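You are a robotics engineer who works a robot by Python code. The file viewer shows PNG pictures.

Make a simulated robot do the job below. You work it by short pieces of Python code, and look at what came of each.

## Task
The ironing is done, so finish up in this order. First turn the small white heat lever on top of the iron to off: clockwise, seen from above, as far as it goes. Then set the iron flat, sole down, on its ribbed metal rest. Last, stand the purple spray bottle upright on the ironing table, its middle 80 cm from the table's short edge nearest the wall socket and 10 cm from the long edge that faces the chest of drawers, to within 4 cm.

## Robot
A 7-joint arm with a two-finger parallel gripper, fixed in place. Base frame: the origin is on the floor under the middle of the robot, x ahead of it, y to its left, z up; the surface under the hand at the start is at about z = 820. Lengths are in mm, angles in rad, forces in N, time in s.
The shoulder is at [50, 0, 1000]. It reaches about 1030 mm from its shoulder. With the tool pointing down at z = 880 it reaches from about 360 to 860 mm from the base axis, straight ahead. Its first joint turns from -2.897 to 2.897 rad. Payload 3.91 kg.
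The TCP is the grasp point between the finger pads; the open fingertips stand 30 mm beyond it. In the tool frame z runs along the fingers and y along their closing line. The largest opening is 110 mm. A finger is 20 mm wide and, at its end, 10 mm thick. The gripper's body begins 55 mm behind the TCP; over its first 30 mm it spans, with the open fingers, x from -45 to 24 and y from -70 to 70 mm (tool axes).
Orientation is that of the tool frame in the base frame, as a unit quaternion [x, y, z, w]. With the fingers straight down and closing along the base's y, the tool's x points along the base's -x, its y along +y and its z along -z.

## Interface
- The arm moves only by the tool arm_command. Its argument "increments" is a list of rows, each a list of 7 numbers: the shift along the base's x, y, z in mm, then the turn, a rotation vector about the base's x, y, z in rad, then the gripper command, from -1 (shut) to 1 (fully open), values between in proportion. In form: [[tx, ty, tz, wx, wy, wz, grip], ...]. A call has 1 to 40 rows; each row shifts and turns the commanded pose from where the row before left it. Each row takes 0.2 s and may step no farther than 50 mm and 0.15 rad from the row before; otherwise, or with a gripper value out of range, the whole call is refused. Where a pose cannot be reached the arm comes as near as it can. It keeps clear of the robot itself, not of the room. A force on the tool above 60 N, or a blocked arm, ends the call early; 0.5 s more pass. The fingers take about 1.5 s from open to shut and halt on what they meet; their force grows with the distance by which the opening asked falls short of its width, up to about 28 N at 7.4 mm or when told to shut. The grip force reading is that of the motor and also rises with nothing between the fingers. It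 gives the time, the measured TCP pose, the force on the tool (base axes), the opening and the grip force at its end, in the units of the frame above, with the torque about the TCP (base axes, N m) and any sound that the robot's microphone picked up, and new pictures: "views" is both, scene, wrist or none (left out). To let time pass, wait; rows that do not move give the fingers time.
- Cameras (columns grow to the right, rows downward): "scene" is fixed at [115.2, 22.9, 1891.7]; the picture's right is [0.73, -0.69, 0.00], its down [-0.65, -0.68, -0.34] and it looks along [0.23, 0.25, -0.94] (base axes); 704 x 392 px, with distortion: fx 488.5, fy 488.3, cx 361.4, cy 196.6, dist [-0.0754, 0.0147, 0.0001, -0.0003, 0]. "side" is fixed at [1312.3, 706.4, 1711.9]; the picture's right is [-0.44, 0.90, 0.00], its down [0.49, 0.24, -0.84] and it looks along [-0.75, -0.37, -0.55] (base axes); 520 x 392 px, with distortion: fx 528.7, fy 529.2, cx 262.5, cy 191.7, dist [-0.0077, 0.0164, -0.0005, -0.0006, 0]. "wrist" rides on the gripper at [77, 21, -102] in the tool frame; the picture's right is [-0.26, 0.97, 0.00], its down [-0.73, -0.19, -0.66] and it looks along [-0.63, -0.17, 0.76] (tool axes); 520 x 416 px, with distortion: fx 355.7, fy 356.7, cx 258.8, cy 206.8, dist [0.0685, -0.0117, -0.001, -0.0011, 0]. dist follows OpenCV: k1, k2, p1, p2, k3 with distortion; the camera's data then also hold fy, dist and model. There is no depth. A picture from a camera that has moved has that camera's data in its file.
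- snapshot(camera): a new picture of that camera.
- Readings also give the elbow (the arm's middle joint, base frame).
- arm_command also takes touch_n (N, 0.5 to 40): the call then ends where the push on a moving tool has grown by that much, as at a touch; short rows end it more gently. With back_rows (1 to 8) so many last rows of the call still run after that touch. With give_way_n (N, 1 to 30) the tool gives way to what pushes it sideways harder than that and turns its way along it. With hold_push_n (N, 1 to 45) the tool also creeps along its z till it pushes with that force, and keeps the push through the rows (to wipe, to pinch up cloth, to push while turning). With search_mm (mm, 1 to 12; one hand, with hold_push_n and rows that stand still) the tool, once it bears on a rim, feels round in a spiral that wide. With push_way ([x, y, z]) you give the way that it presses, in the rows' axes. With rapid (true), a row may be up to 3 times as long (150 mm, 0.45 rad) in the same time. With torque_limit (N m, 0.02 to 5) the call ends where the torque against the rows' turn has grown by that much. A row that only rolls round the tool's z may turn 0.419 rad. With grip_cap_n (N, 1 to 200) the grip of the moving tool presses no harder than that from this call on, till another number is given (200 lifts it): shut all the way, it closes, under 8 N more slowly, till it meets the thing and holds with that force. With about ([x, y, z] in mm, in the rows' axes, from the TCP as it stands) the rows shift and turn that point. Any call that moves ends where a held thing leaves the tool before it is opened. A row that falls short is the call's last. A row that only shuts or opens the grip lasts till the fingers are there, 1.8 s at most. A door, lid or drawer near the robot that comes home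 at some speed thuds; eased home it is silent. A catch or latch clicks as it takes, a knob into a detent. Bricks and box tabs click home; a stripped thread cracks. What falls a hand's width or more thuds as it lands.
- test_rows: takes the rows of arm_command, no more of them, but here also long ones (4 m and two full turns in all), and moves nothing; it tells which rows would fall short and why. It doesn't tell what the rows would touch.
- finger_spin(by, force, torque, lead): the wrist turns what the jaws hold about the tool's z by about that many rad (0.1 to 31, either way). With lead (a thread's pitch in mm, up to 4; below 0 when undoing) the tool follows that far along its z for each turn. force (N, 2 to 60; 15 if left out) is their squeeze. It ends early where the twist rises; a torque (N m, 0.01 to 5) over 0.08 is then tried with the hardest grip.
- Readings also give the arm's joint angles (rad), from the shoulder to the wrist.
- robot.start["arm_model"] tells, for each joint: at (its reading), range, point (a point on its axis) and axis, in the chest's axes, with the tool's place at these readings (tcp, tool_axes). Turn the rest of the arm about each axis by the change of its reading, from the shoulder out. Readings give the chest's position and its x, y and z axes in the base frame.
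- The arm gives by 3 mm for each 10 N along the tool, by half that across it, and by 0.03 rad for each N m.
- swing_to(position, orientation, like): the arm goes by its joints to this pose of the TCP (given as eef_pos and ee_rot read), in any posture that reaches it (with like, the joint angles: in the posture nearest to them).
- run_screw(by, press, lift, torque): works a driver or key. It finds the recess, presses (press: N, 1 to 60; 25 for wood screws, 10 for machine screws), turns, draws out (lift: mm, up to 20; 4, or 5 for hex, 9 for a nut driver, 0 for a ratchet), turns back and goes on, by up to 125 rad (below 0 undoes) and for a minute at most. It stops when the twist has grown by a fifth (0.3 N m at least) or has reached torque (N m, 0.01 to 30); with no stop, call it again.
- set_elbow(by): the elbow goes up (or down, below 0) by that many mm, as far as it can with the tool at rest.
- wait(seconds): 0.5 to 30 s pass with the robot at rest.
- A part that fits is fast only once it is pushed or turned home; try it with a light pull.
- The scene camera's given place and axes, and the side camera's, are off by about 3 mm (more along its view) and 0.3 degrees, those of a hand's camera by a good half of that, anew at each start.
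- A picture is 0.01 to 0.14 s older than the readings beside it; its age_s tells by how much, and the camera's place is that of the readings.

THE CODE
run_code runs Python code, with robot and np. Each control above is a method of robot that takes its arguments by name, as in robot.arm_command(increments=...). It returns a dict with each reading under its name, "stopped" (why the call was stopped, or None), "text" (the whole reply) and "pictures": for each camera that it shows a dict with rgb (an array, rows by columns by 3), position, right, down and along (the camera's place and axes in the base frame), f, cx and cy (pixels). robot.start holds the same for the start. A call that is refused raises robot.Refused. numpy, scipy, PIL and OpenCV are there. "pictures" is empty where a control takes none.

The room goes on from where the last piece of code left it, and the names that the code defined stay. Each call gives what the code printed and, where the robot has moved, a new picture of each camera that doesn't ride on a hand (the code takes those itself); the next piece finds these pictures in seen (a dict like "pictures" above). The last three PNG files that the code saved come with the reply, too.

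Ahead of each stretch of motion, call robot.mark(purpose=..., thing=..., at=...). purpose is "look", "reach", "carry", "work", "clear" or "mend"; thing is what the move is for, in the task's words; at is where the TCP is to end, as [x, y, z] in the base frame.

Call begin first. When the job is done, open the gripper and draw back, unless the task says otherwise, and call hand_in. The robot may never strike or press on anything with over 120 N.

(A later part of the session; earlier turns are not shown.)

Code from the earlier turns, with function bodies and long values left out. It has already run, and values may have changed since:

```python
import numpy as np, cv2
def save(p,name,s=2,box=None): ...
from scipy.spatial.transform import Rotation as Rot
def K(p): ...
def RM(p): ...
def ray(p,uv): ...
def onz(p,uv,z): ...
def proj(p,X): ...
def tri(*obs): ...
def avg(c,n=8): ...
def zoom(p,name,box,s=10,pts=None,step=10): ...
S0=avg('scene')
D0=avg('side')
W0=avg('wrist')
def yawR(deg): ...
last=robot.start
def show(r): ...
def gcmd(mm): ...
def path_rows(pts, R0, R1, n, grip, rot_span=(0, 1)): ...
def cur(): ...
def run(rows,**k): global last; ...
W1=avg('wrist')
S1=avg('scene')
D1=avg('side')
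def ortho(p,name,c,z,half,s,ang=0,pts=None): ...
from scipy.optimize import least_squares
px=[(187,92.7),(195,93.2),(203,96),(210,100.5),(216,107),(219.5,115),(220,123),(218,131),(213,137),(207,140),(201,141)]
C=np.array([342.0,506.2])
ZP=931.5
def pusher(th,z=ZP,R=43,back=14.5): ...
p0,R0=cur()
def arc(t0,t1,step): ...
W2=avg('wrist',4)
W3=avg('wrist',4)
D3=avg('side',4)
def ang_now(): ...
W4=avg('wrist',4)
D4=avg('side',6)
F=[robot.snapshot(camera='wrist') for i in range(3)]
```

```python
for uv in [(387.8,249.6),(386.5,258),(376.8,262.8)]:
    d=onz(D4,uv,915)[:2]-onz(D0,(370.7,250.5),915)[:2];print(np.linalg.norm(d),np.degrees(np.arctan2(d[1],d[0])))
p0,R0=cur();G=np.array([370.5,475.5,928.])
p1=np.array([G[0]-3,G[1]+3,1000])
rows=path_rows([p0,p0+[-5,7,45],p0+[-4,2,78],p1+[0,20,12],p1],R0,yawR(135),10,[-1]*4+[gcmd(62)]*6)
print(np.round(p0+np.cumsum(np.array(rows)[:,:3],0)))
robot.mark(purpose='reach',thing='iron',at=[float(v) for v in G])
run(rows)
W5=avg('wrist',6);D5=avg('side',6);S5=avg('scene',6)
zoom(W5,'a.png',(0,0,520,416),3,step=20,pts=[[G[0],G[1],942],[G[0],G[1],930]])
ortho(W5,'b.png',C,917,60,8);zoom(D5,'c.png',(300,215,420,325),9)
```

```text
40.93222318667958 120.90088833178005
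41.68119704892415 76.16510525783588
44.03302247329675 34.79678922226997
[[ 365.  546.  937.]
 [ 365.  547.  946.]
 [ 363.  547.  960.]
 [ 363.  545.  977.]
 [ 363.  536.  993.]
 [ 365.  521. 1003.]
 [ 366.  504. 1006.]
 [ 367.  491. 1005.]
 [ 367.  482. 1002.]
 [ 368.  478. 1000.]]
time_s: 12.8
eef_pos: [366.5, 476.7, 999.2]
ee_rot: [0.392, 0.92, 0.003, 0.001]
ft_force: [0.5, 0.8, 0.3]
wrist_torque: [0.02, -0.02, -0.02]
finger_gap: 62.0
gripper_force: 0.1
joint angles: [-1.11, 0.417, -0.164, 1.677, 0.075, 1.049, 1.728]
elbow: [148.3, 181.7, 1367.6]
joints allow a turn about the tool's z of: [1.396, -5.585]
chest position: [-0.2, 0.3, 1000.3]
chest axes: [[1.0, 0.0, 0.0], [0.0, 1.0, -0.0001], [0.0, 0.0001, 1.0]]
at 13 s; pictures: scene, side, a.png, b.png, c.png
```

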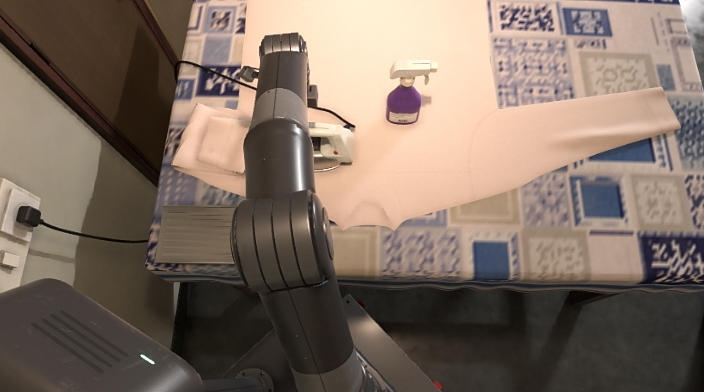

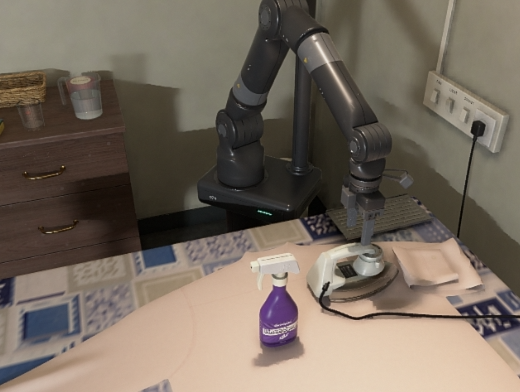

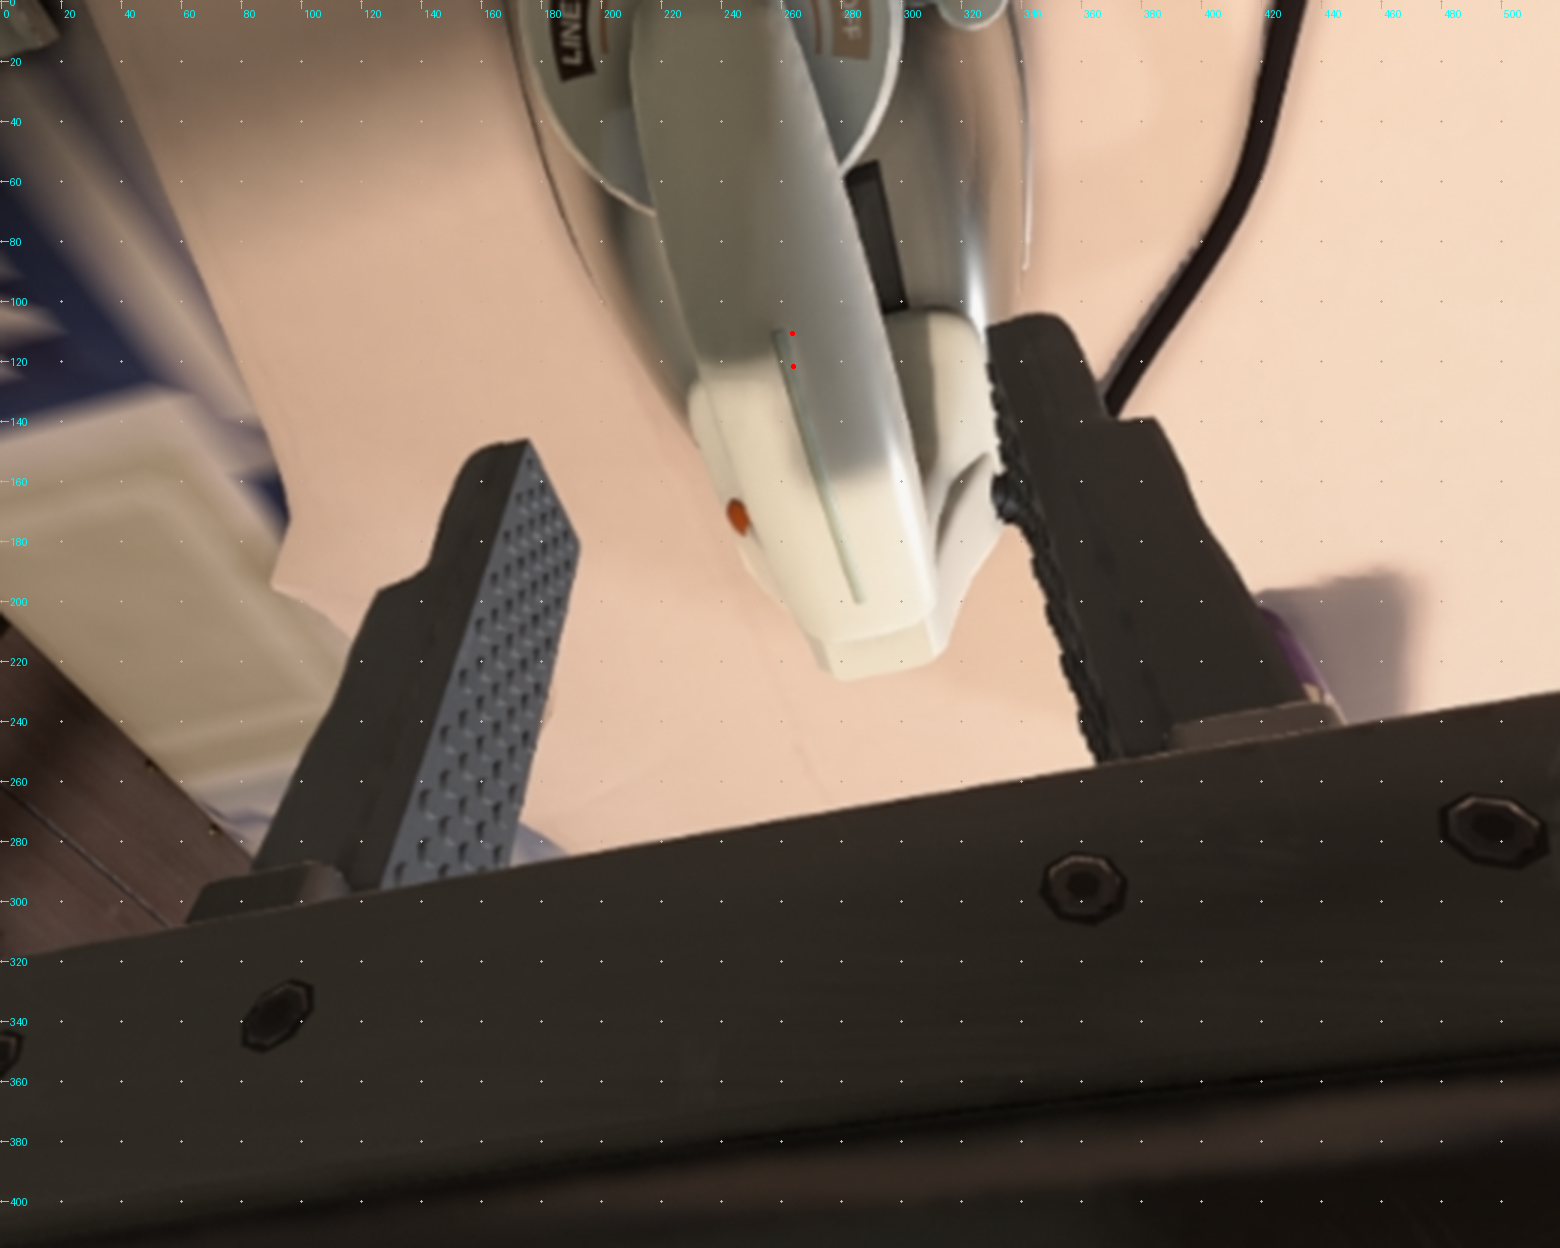

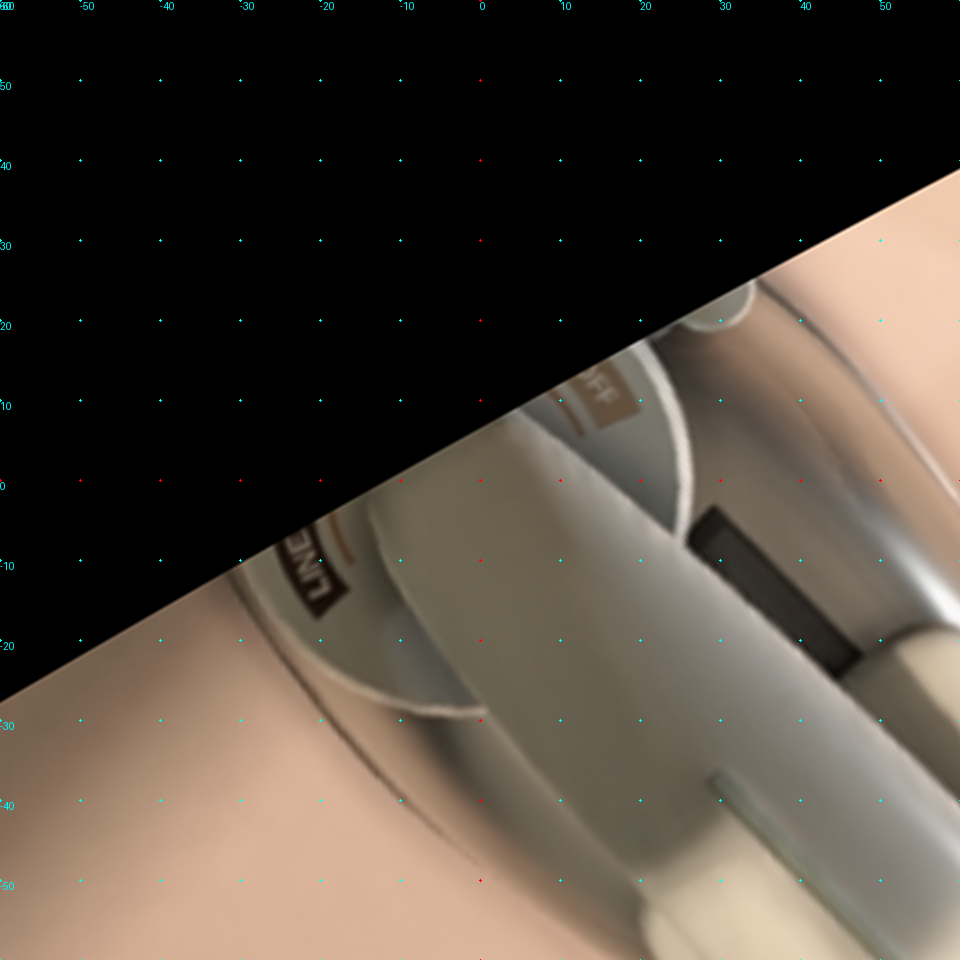

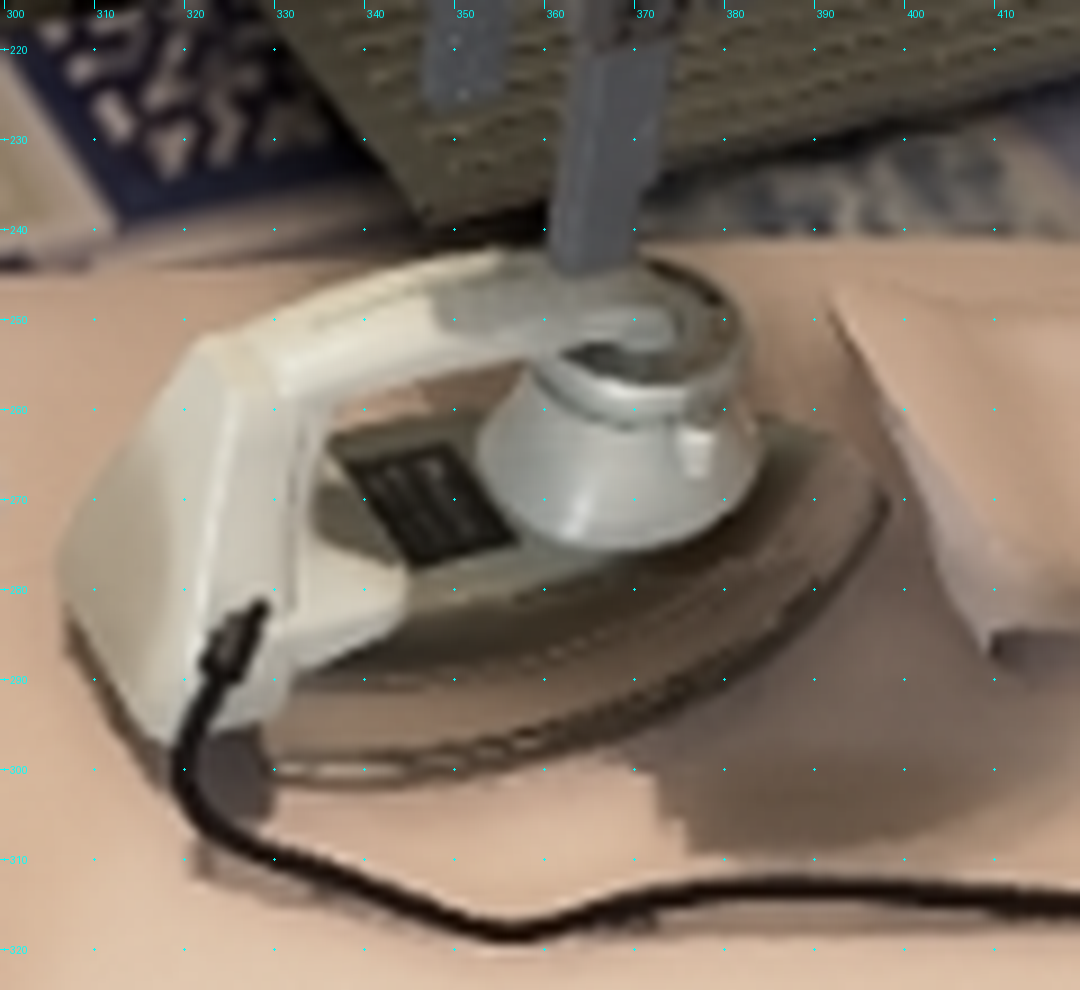

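```python
print('lamp',S1['rgb'][151:154,334:337].mean((0,1)),S5['rgb'][151:154,334:338].mean((0,1)),W1['rgb'][98:104,37:43].mean((0,1)),W5['rgb'][169:174,244:247].mean((0,1)))
gf=onz(W5,(258.5,109.5),943);gb=onz(W5,(286,200),940.5);print(gf,gb,np.degrees(np.arctan2(*(gf-gb)[1::-1])))
print(tri((W5,(258.5,109.5)),(W1,(134,155))),tri((W5,(286,200)),(W1,(49.5,177.5))))
h=(gf-gb)[:2];h/=np.linalg.norm(h);hd=np.degrees(np.arctan2(h[1],h[0]))
G=np.r_[gf[:2]-7*h,928.];print(G,hd)
assert np.linalg.norm(G[:2]-[370.5,475.5])<6 and abs(hd-135)<3
p0,R0=cur()
robot.mark(purpose='reach',thing='iron',at=[float(v) for v in G])
run(path_rows([p0,G],R0,yawR(hd),6,[gcmd(62)]*3+[gcmd(50)]*3)+[[0,0,0,0,0,0,-1]])
W6=avg('wrist',4);D6=avg('side',4)
zoom(W6,'a.png',(0,0,520,416),2,step=20);zoom(D6,'c.png',(300,205,420,325),8)
```

```text
lamp [135.38888889  74.48611111  42.11111111] [143.5         86.19444444  54.33333333] [153.13888889  65.23263889  21.56944444] [143.12222222  61.57777778  20.68888889]
[364.77395869 480.12935309 943.        ] [406.9745119  437.34898839 940.5       ] 134.60908593537854
(array([364.2, 481.2, 946.3]), [0.3, 0.3]) (array([405.7, 439.1, 943.7]), [0.4, 0.4])
[369.68982039 475.14595026 928.        ] 134.60908593537854
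time_s: 15.4
eef_pos: [369.3, 476.3, 928.7]
ee_rot: [0.383, 0.924, -0.002, -0.001]
ft_force: [0.3, 1.5, -0.4]
wrist_torque: [0.02, 0.0, 0.05]
finger_gap: 31.4
gripper_force: 28.1
joint angles: [-1.091, 0.504, -0.148, 1.738, 0.091, 0.913, 1.693]
elbow: [164.2, 208.2, 1346.7]
joints allow a turn about the tool's z of: [2.094, -5.585]
chest position: [-0.2, 0.3, 1000.3]
chest axes: [[1.0, 0.0, 0.0], [0.0, 1.0, -0.0001], [0.0, 0.0001, 1.0]]
at 15 s; pictures: scene, side, a.png, c.png
```

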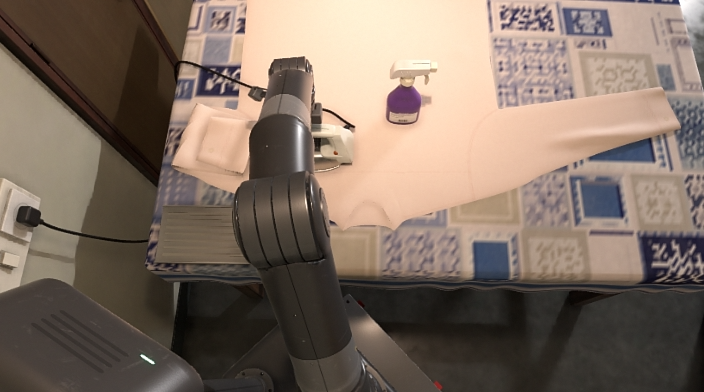

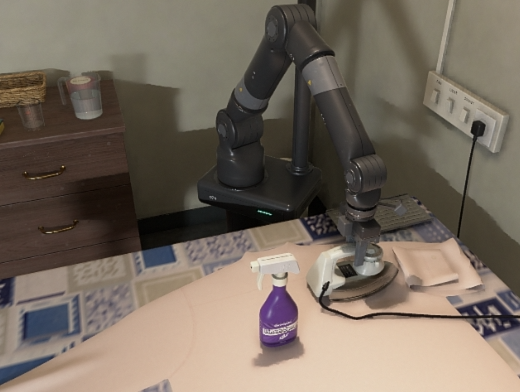

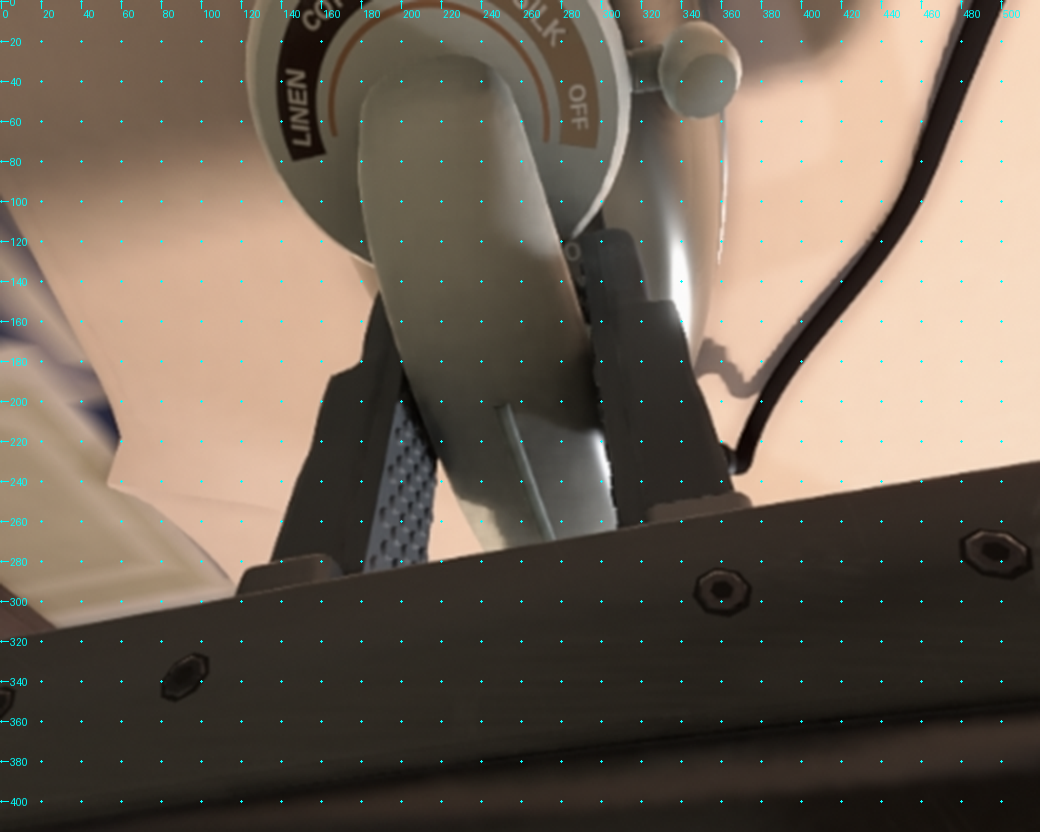

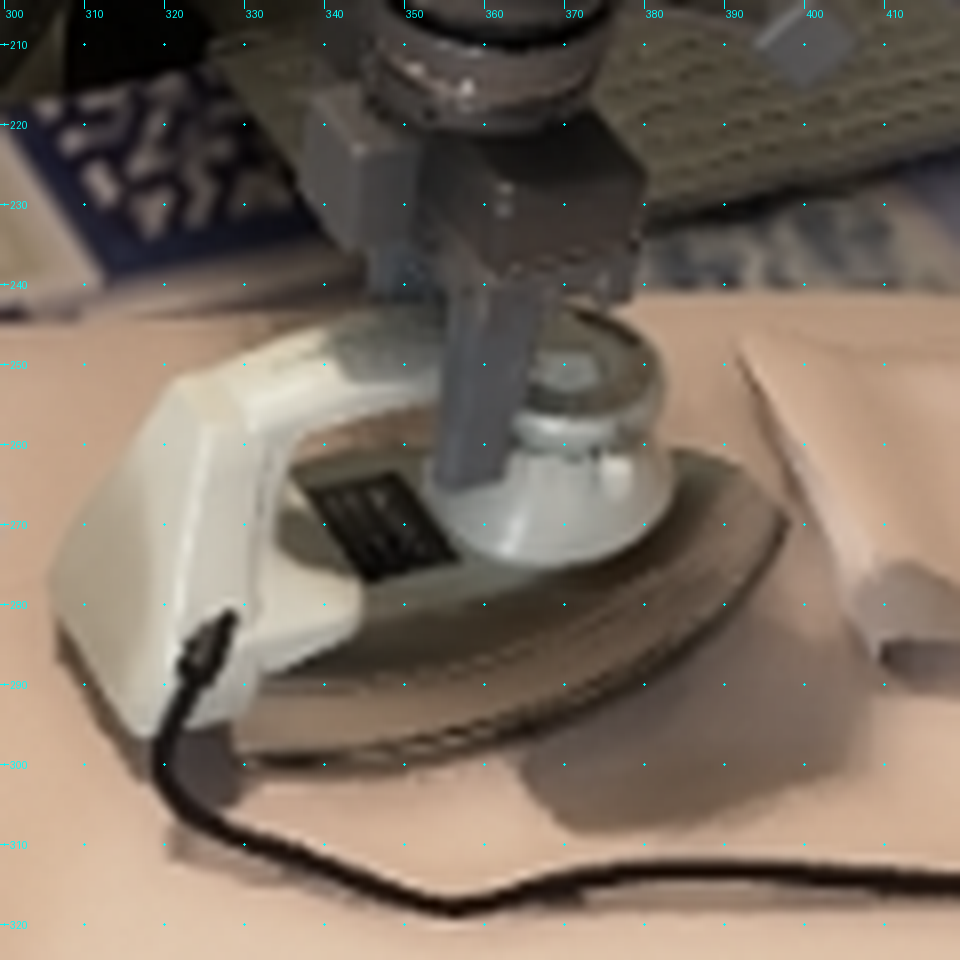

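```python
RC=np.array([77.6,460.7]);hr=np.array([np.cos(np.radians(136)),np.sin(np.radians(136))])
T=np.r_[RC-20*hr,940.];print(T)
robot.mark(purpose='carry',thing='iron',at=[float(v) for v in T])
p0,R0=cur()
run(path_rows([p0,p0+[0,0,30],p0+[-6,-2,50]],R0,R0,6,-1))
W7=avg('wrist',4);D7=avg('side',4)
zoom(W7,'a.png',(0,0,520,416),2,step=20);zoom(D7,'c.png',(300,195,420,325),8)
```

```text
[ 91.98679601 446.80683259 940.        ]
time_s: 17.0
eef_pos: [362.3, 473.8, 978.7]
ee_rot: [0.382, 0.924, -0.002, -0.002]
ft_force: [-0.7, 1.1, -12.3]
wrist_torque: [0.09, 0.06, 0.11]
finger_gap: 31.4
gripper_force: 28.1
joint angles: [-1.103, 0.433, -0.15, 1.71, 0.079, 1.009, 1.709]
elbow: [149.8, 190.4, 1367.4]
joints allow a turn about the tool's z of: [2.094, -5.585]
chest position: [-0.1, 0.5, 1000.3]
chest axes: [[1.0, 0.0, -0.0002], [0.0, 1.0, -0.0003], [0.0002, 0.0003, 1.0]]
at 17 s; pictures: scene, side, a.png, c.png
```

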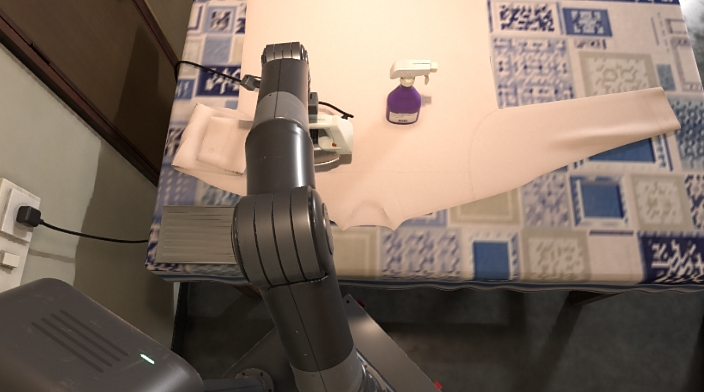

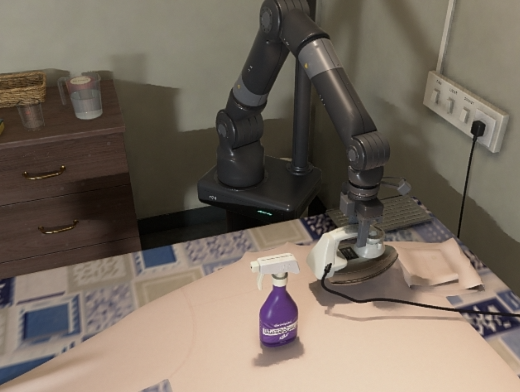

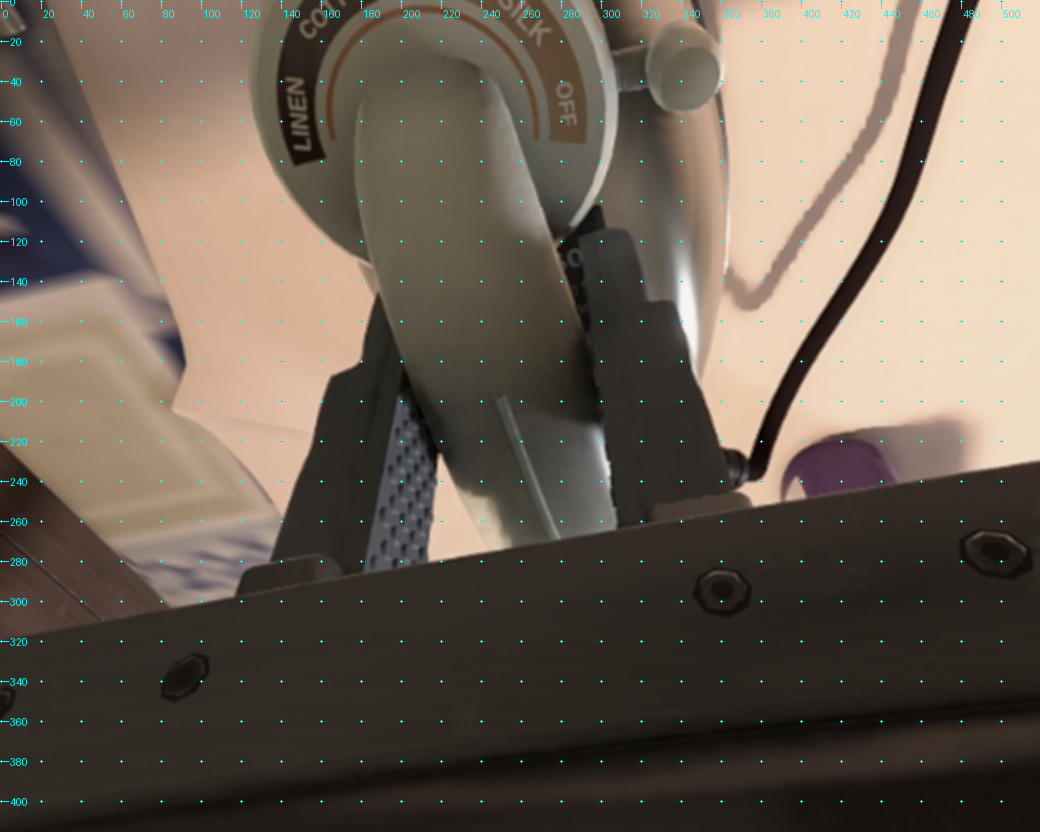

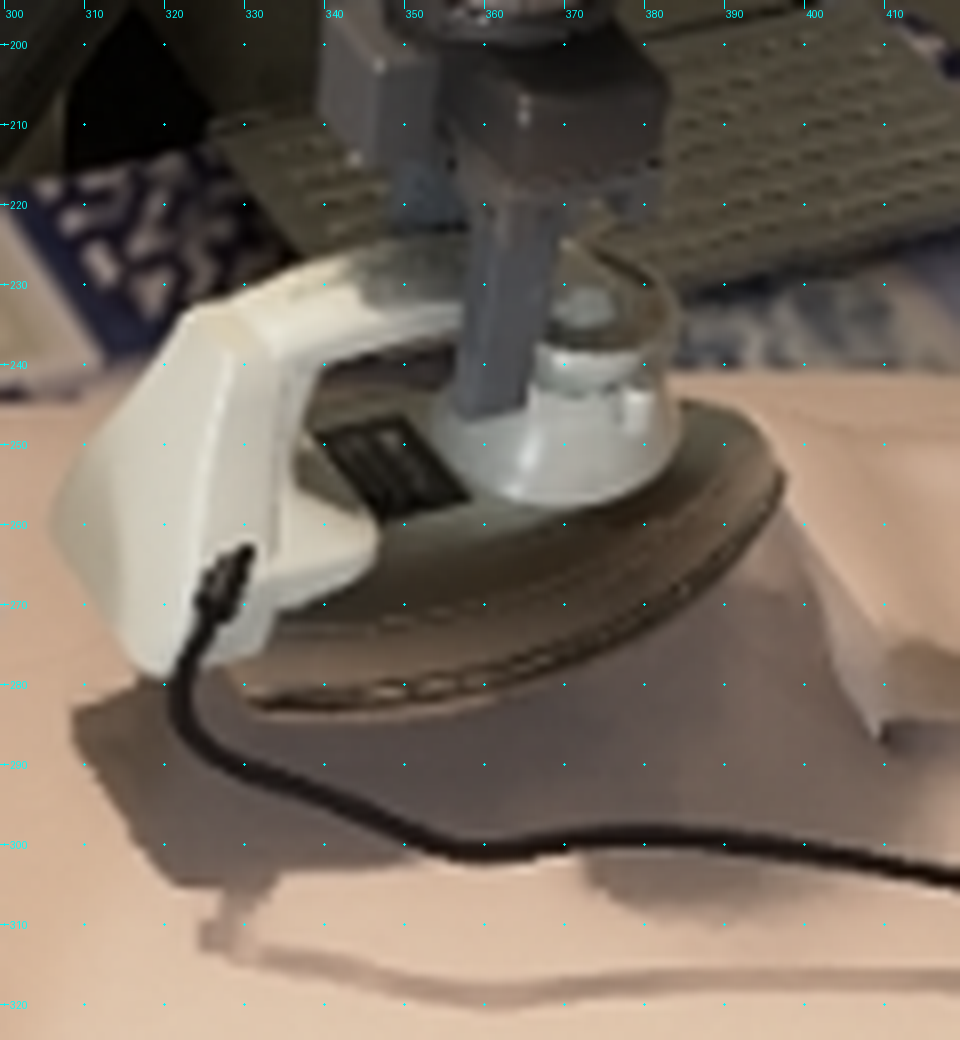

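```python
p0,R0=cur()
p1=np.r_[T[:2],970]
rows=path_rows([p0,p0+[-70,-45,55],p1+[40,-5,70],p1],R0,yawR(134.5),16,-1)
print(robot.test_rows(increments=rows)['text'])
run(rows)
W8=avg('wrist',4);D8=avg('side',6);S8=avg('scene',6)
zoom(W8,'a.png',(0,0,520,416),2,step=20);zoom(D8,'c.png',(300,120,480,310),6);zoom(S8,'b.png',(120,90,320,300),5)
```

```text
every row is in reach
time_s: 21.0
eef_pos: [93.7, 447.7, 968.1]
ee_rot: [0.39, 0.921, -0.004, 0.004]
ft_force: [-0.6, 0.5, -12.2]
wrist_torque: [0.13, 0.05, -0.01]
finger_gap: 31.4
gripper_force: 27.7
joint angles: [-1.445, 0.199, 0.035, 2.08, -0.014, 0.873, 2.29]
elbow: [63.9, 121.0, 1405.2]
joints allow a turn about the tool's z of: [0.698, -6.283]
chest position: [-0.2, 0.4, 1000.3]
chest axes: [[1.0, 0.0, -0.0001], [0.0, 1.0, -0.0003], [0.0001, 0.0003, 1.0]]
at 22 s; pictures: scene, side, a.png, c.png, b.png
```

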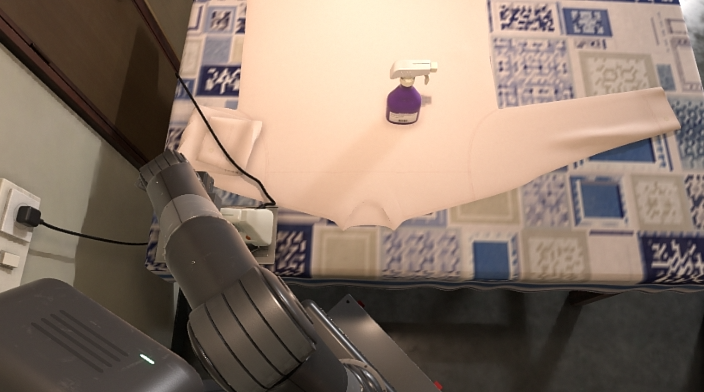

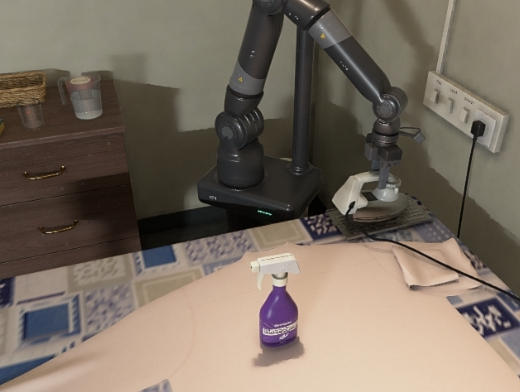

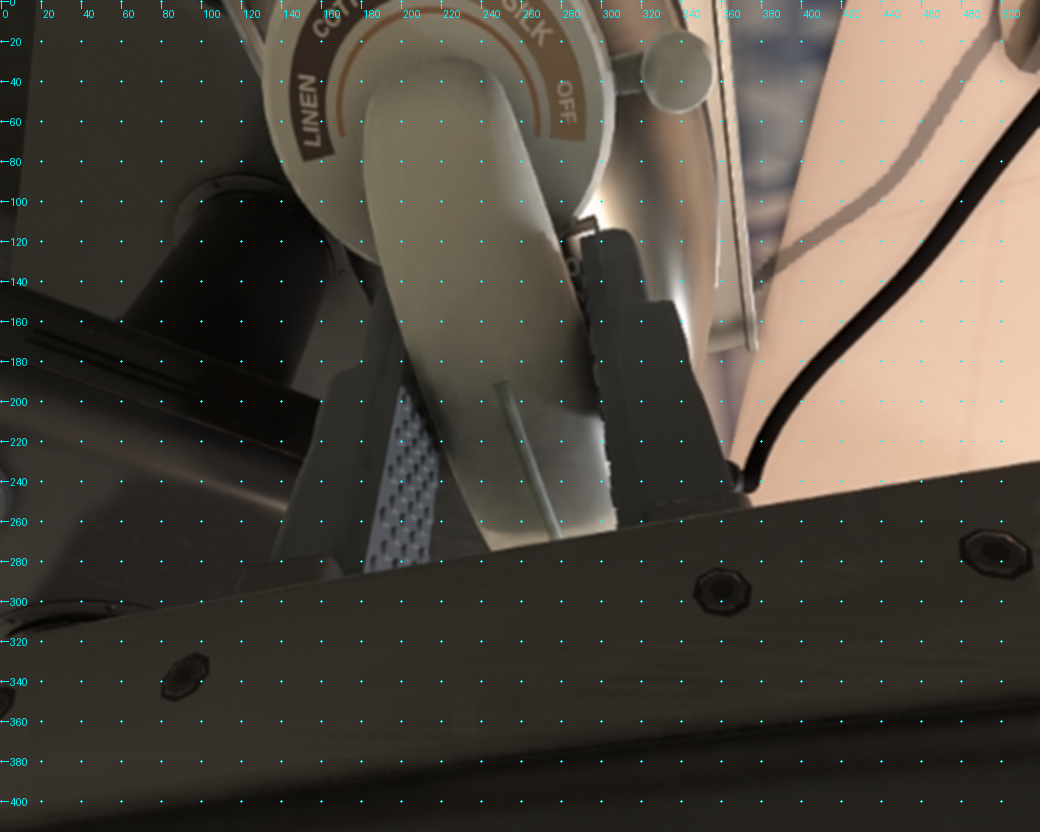

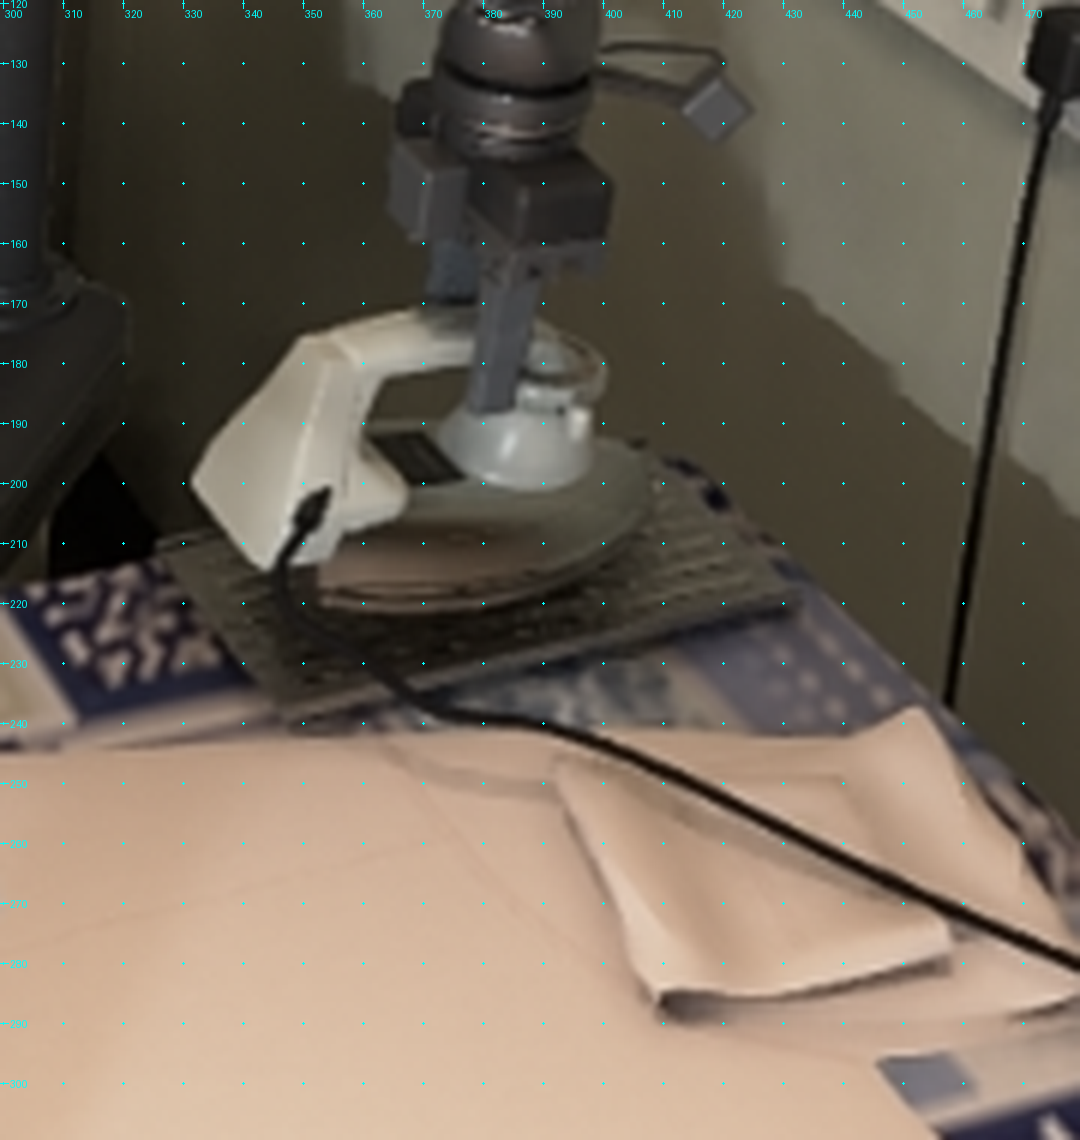

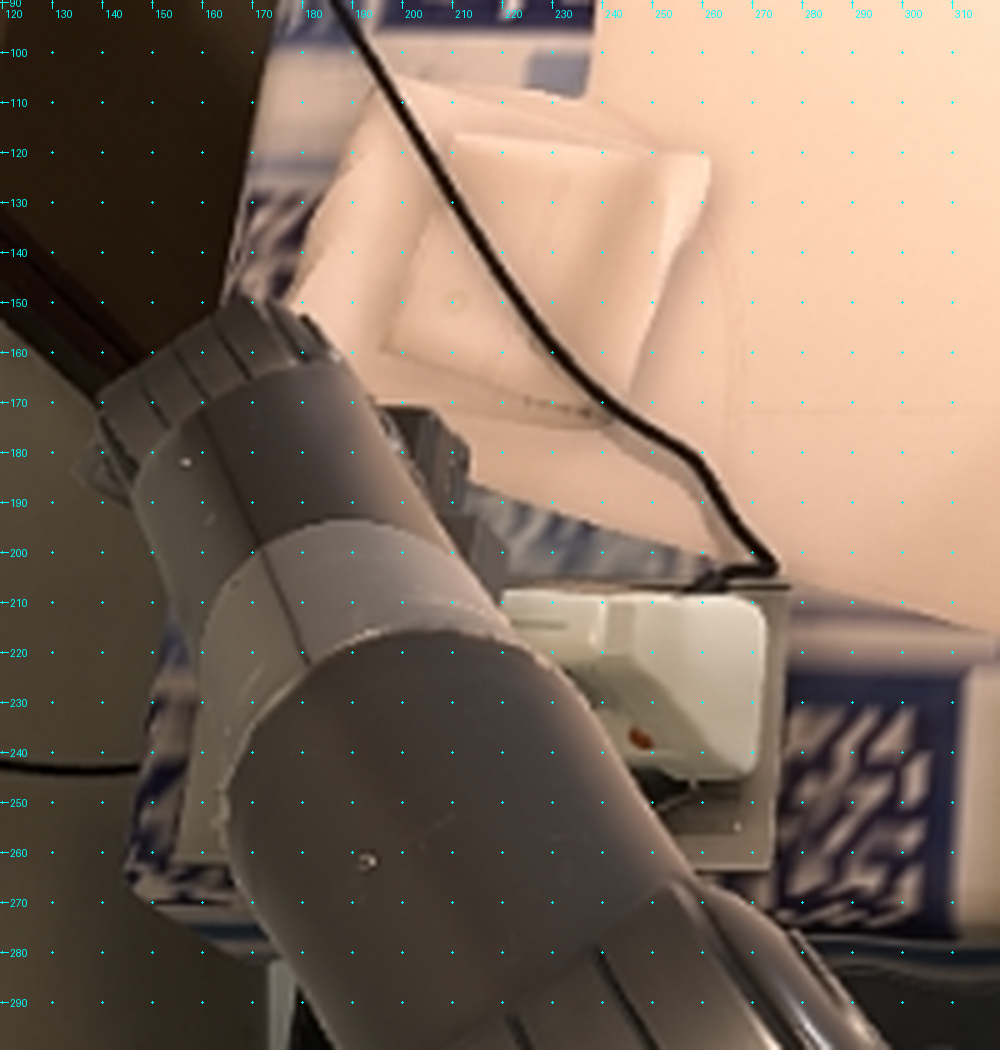

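```python
def onplane_near(p,uv,X):
    o,d=ray(p,uv);return o+d*((np.array(X)-o)@d)
obs=[]
for a,b,z in [((145,79.5),(151.5,80),917),((297.5,73.5),(292,70),917),((349,42),(338,40),916),((251,202),(249.5,190.5),944)]:
    obs.append((onz(W6,a,z),W8,b,0.7))
for a,b,z in [((321.7,252),(349.7,176),934),((357,274.5),(377.5,199.5),869),((345.5,277.3),(368.5,200.3),869),((348.8,263.2),(369.3,191.3),869),((376.7,262.7),(396,188.3),915),((398,269.5),(408.5,202),827),((329.5,300),(353,219.5),827)]:
    obs.append((onz(D6,a,z),D8,b,1))
for a,b,z in [((335.5,152),(247.5,237),882),((340.2,133.7),(246,219.5),934),((328.8,128),(233,214.5),941)]:
    obs.append((onz(S5,a,z),S8,b,1))
g0=np.array([369.3,476.3,928.7]);pc,Rc=cur()
def res(a):
    R=Rot.from_rotvec(a[3:]);return np.concatenate([(proj(p,pc+a[:3]+R.apply(X-g0))[0]-uv)*w for X,p,uv,w in obs])
r=least_squares(res,np.zeros(6));print(r.x.round(3),r.fun.round(1))
lat=np.array([hr[1],-hr[0]])
print('pitch about right axis',np.degrees(r.x[3:5]@lat),'roll',np.degrees(r.x[3:5]@hr),'yaw',np.degrees(r.x[5]))
Rf=Rot.from_rotvec(r.x[3:]);tf=r.x[:3]
sole=np.array([[278.5,567.5,822],[394.5,394,822],[450.5,453,822]])
print(pc+tf+Rf.apply(sole-g0))
print('rest corner from wrist',onz(W8,(378,174),836),onz(W8,(361,0),836),tri((W8,(378,174)),(S0,(277.5,206.3)),(D0,(347,238))))
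zoom(D8,'c.png',(320,160,440,250),11,pts=pc+tf+Rf.apply(sole+[0,0,5]-g0));zoom(W8,'a.png',(320,0,440,200),5)
```

```text
[-1.346 -0.748 -5.464 -0.081 -0.063  0.018] [-0.6  0.4 -0.2  0.5  0.2 -0.3  0.3  0.   0.8  0.3 -0.1  0.5 -0.6  0.9
  0.3  0.5  0.2  0.6  0.6  0.9  0.1  0.  -0.4  0.  -0.6  0.3 -0.5 -0.2]
pitch about right axis -5.834523825181495 roll 0.8047346421614079 yaw 1.0406457331970165
[[  7.1736237  527.41174672 843.39878971]
 [125.62150904 356.9072588  864.76624293]
 [180.58113122 416.86377706 863.47944558]]
rest corner from wrist [220.21907761 415.23694658 836.        ] [127.82853501 502.97303974 836.        ] (array([220.8, 415.2, 835. ]), [0.4, 1.2, 1.6])
at 22 s; pictures: c.png, a.png
```

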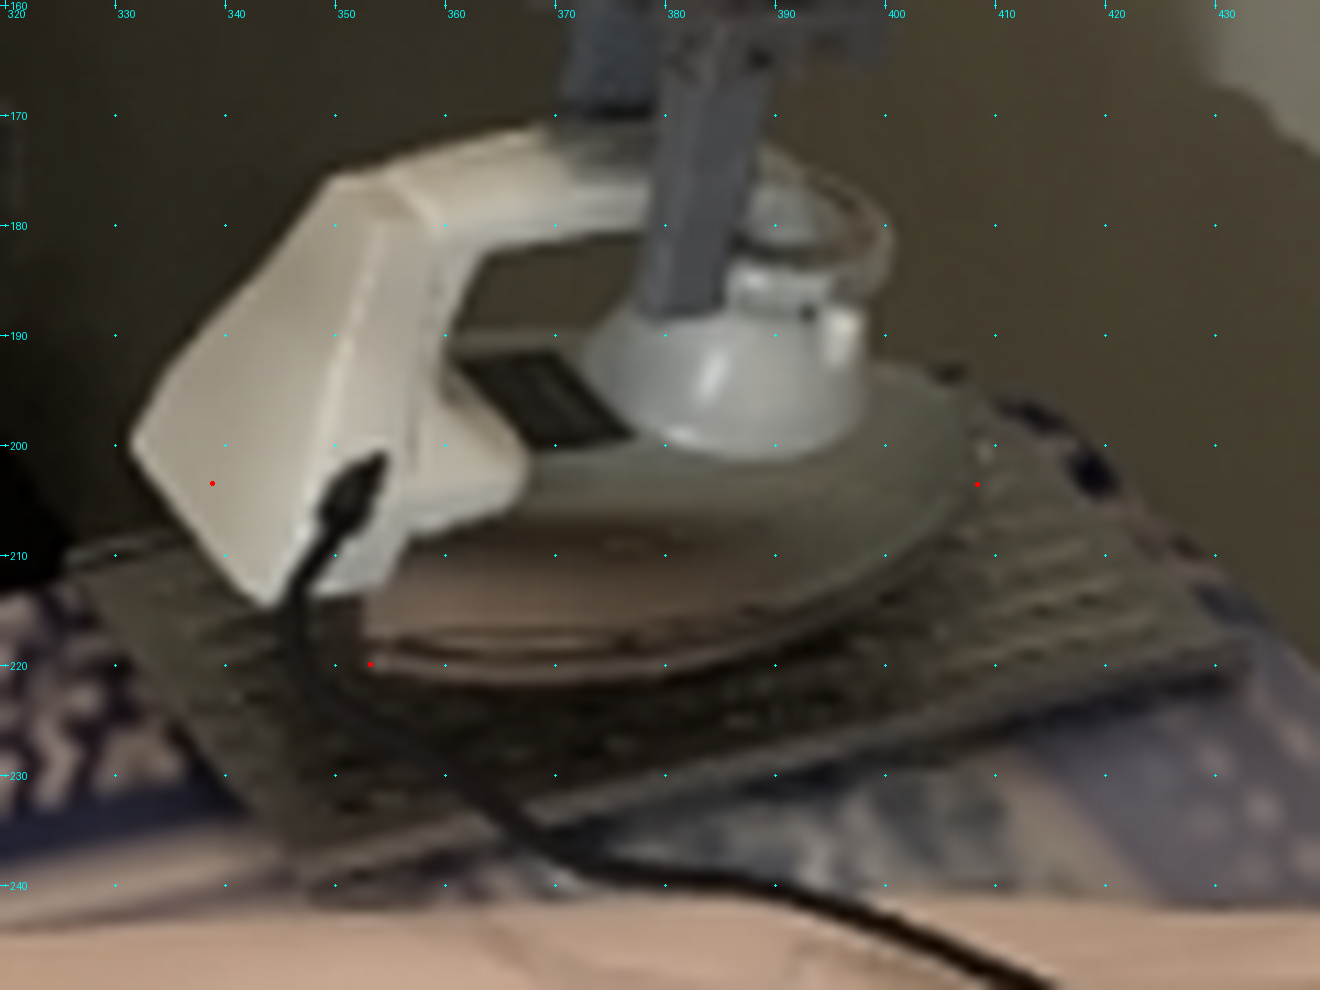

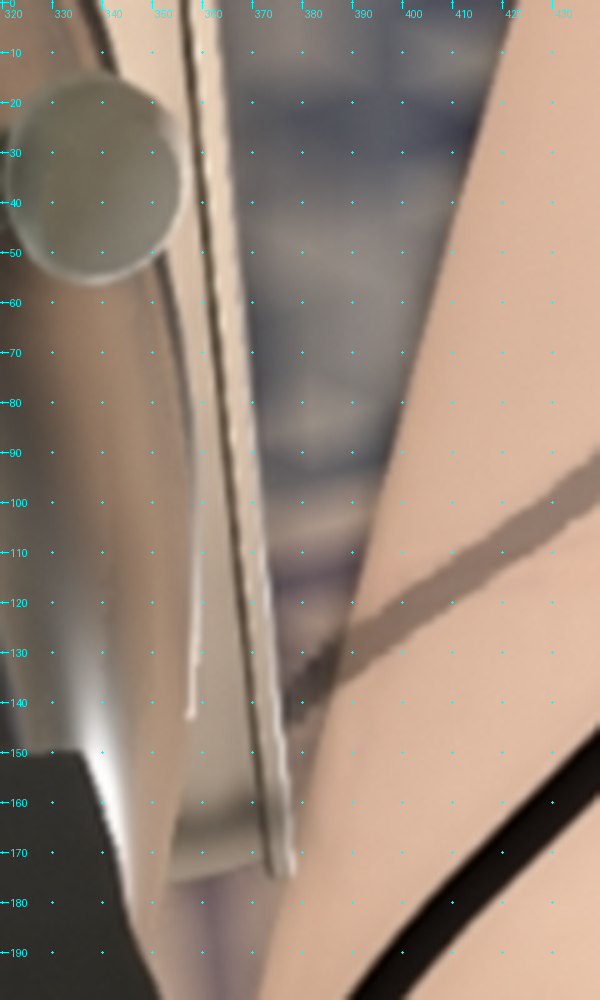

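```python
w=np.r_[lat*np.radians(5.6),0]
rows=[[0.3,-0.3,-3.5,*map(float,w/4),-1] for i in range(4)]+[[0,0,-2,0,0,0,-1]]*10
run(rows,touch_n=10)
W9=avg('wrist',4);D9=avg('side',6);S9=avg('scene',6)
zoom(W9,'a.png',(0,0,520,416),2,step=20);zoom(D9,'c.png',(320,160,440,250),11);zoom(S9,'b.png',(130,170,320,290),6)
```

```text
time_s: 24.6
eef_pos: [94.4, 446.9, 946.5]
ee_rot: [0.387, 0.921, 0.014, -0.043]
ft_force: [0.1, -0.7, -10.9]
wrist_torque: [0.05, 0.1, 0.03]
finger_gap: 31.4
gripper_force: 27.7
joint angles: [-1.391, 0.208, 0.051, 2.138, 0.096, 0.747, 2.166]
elbow: [70.3, 125.6, 1406.0]
joints allow a turn about the tool's z of: [0.873, -6.283]
chest position: [-0.2, 0.4, 1000.3]
chest axes: [[1.0, 0.0, -0.0001], [0.0, 1.0, -0.0003], [0.0001, 0.0003, 1.0]]
stopped in row 12: the force on the tool changed by as much as was asked; the commanded pose now lies on the row's line, as far along as the tool got
at 25 s; pictures: scene, side, a.png, c.png, b.png
```

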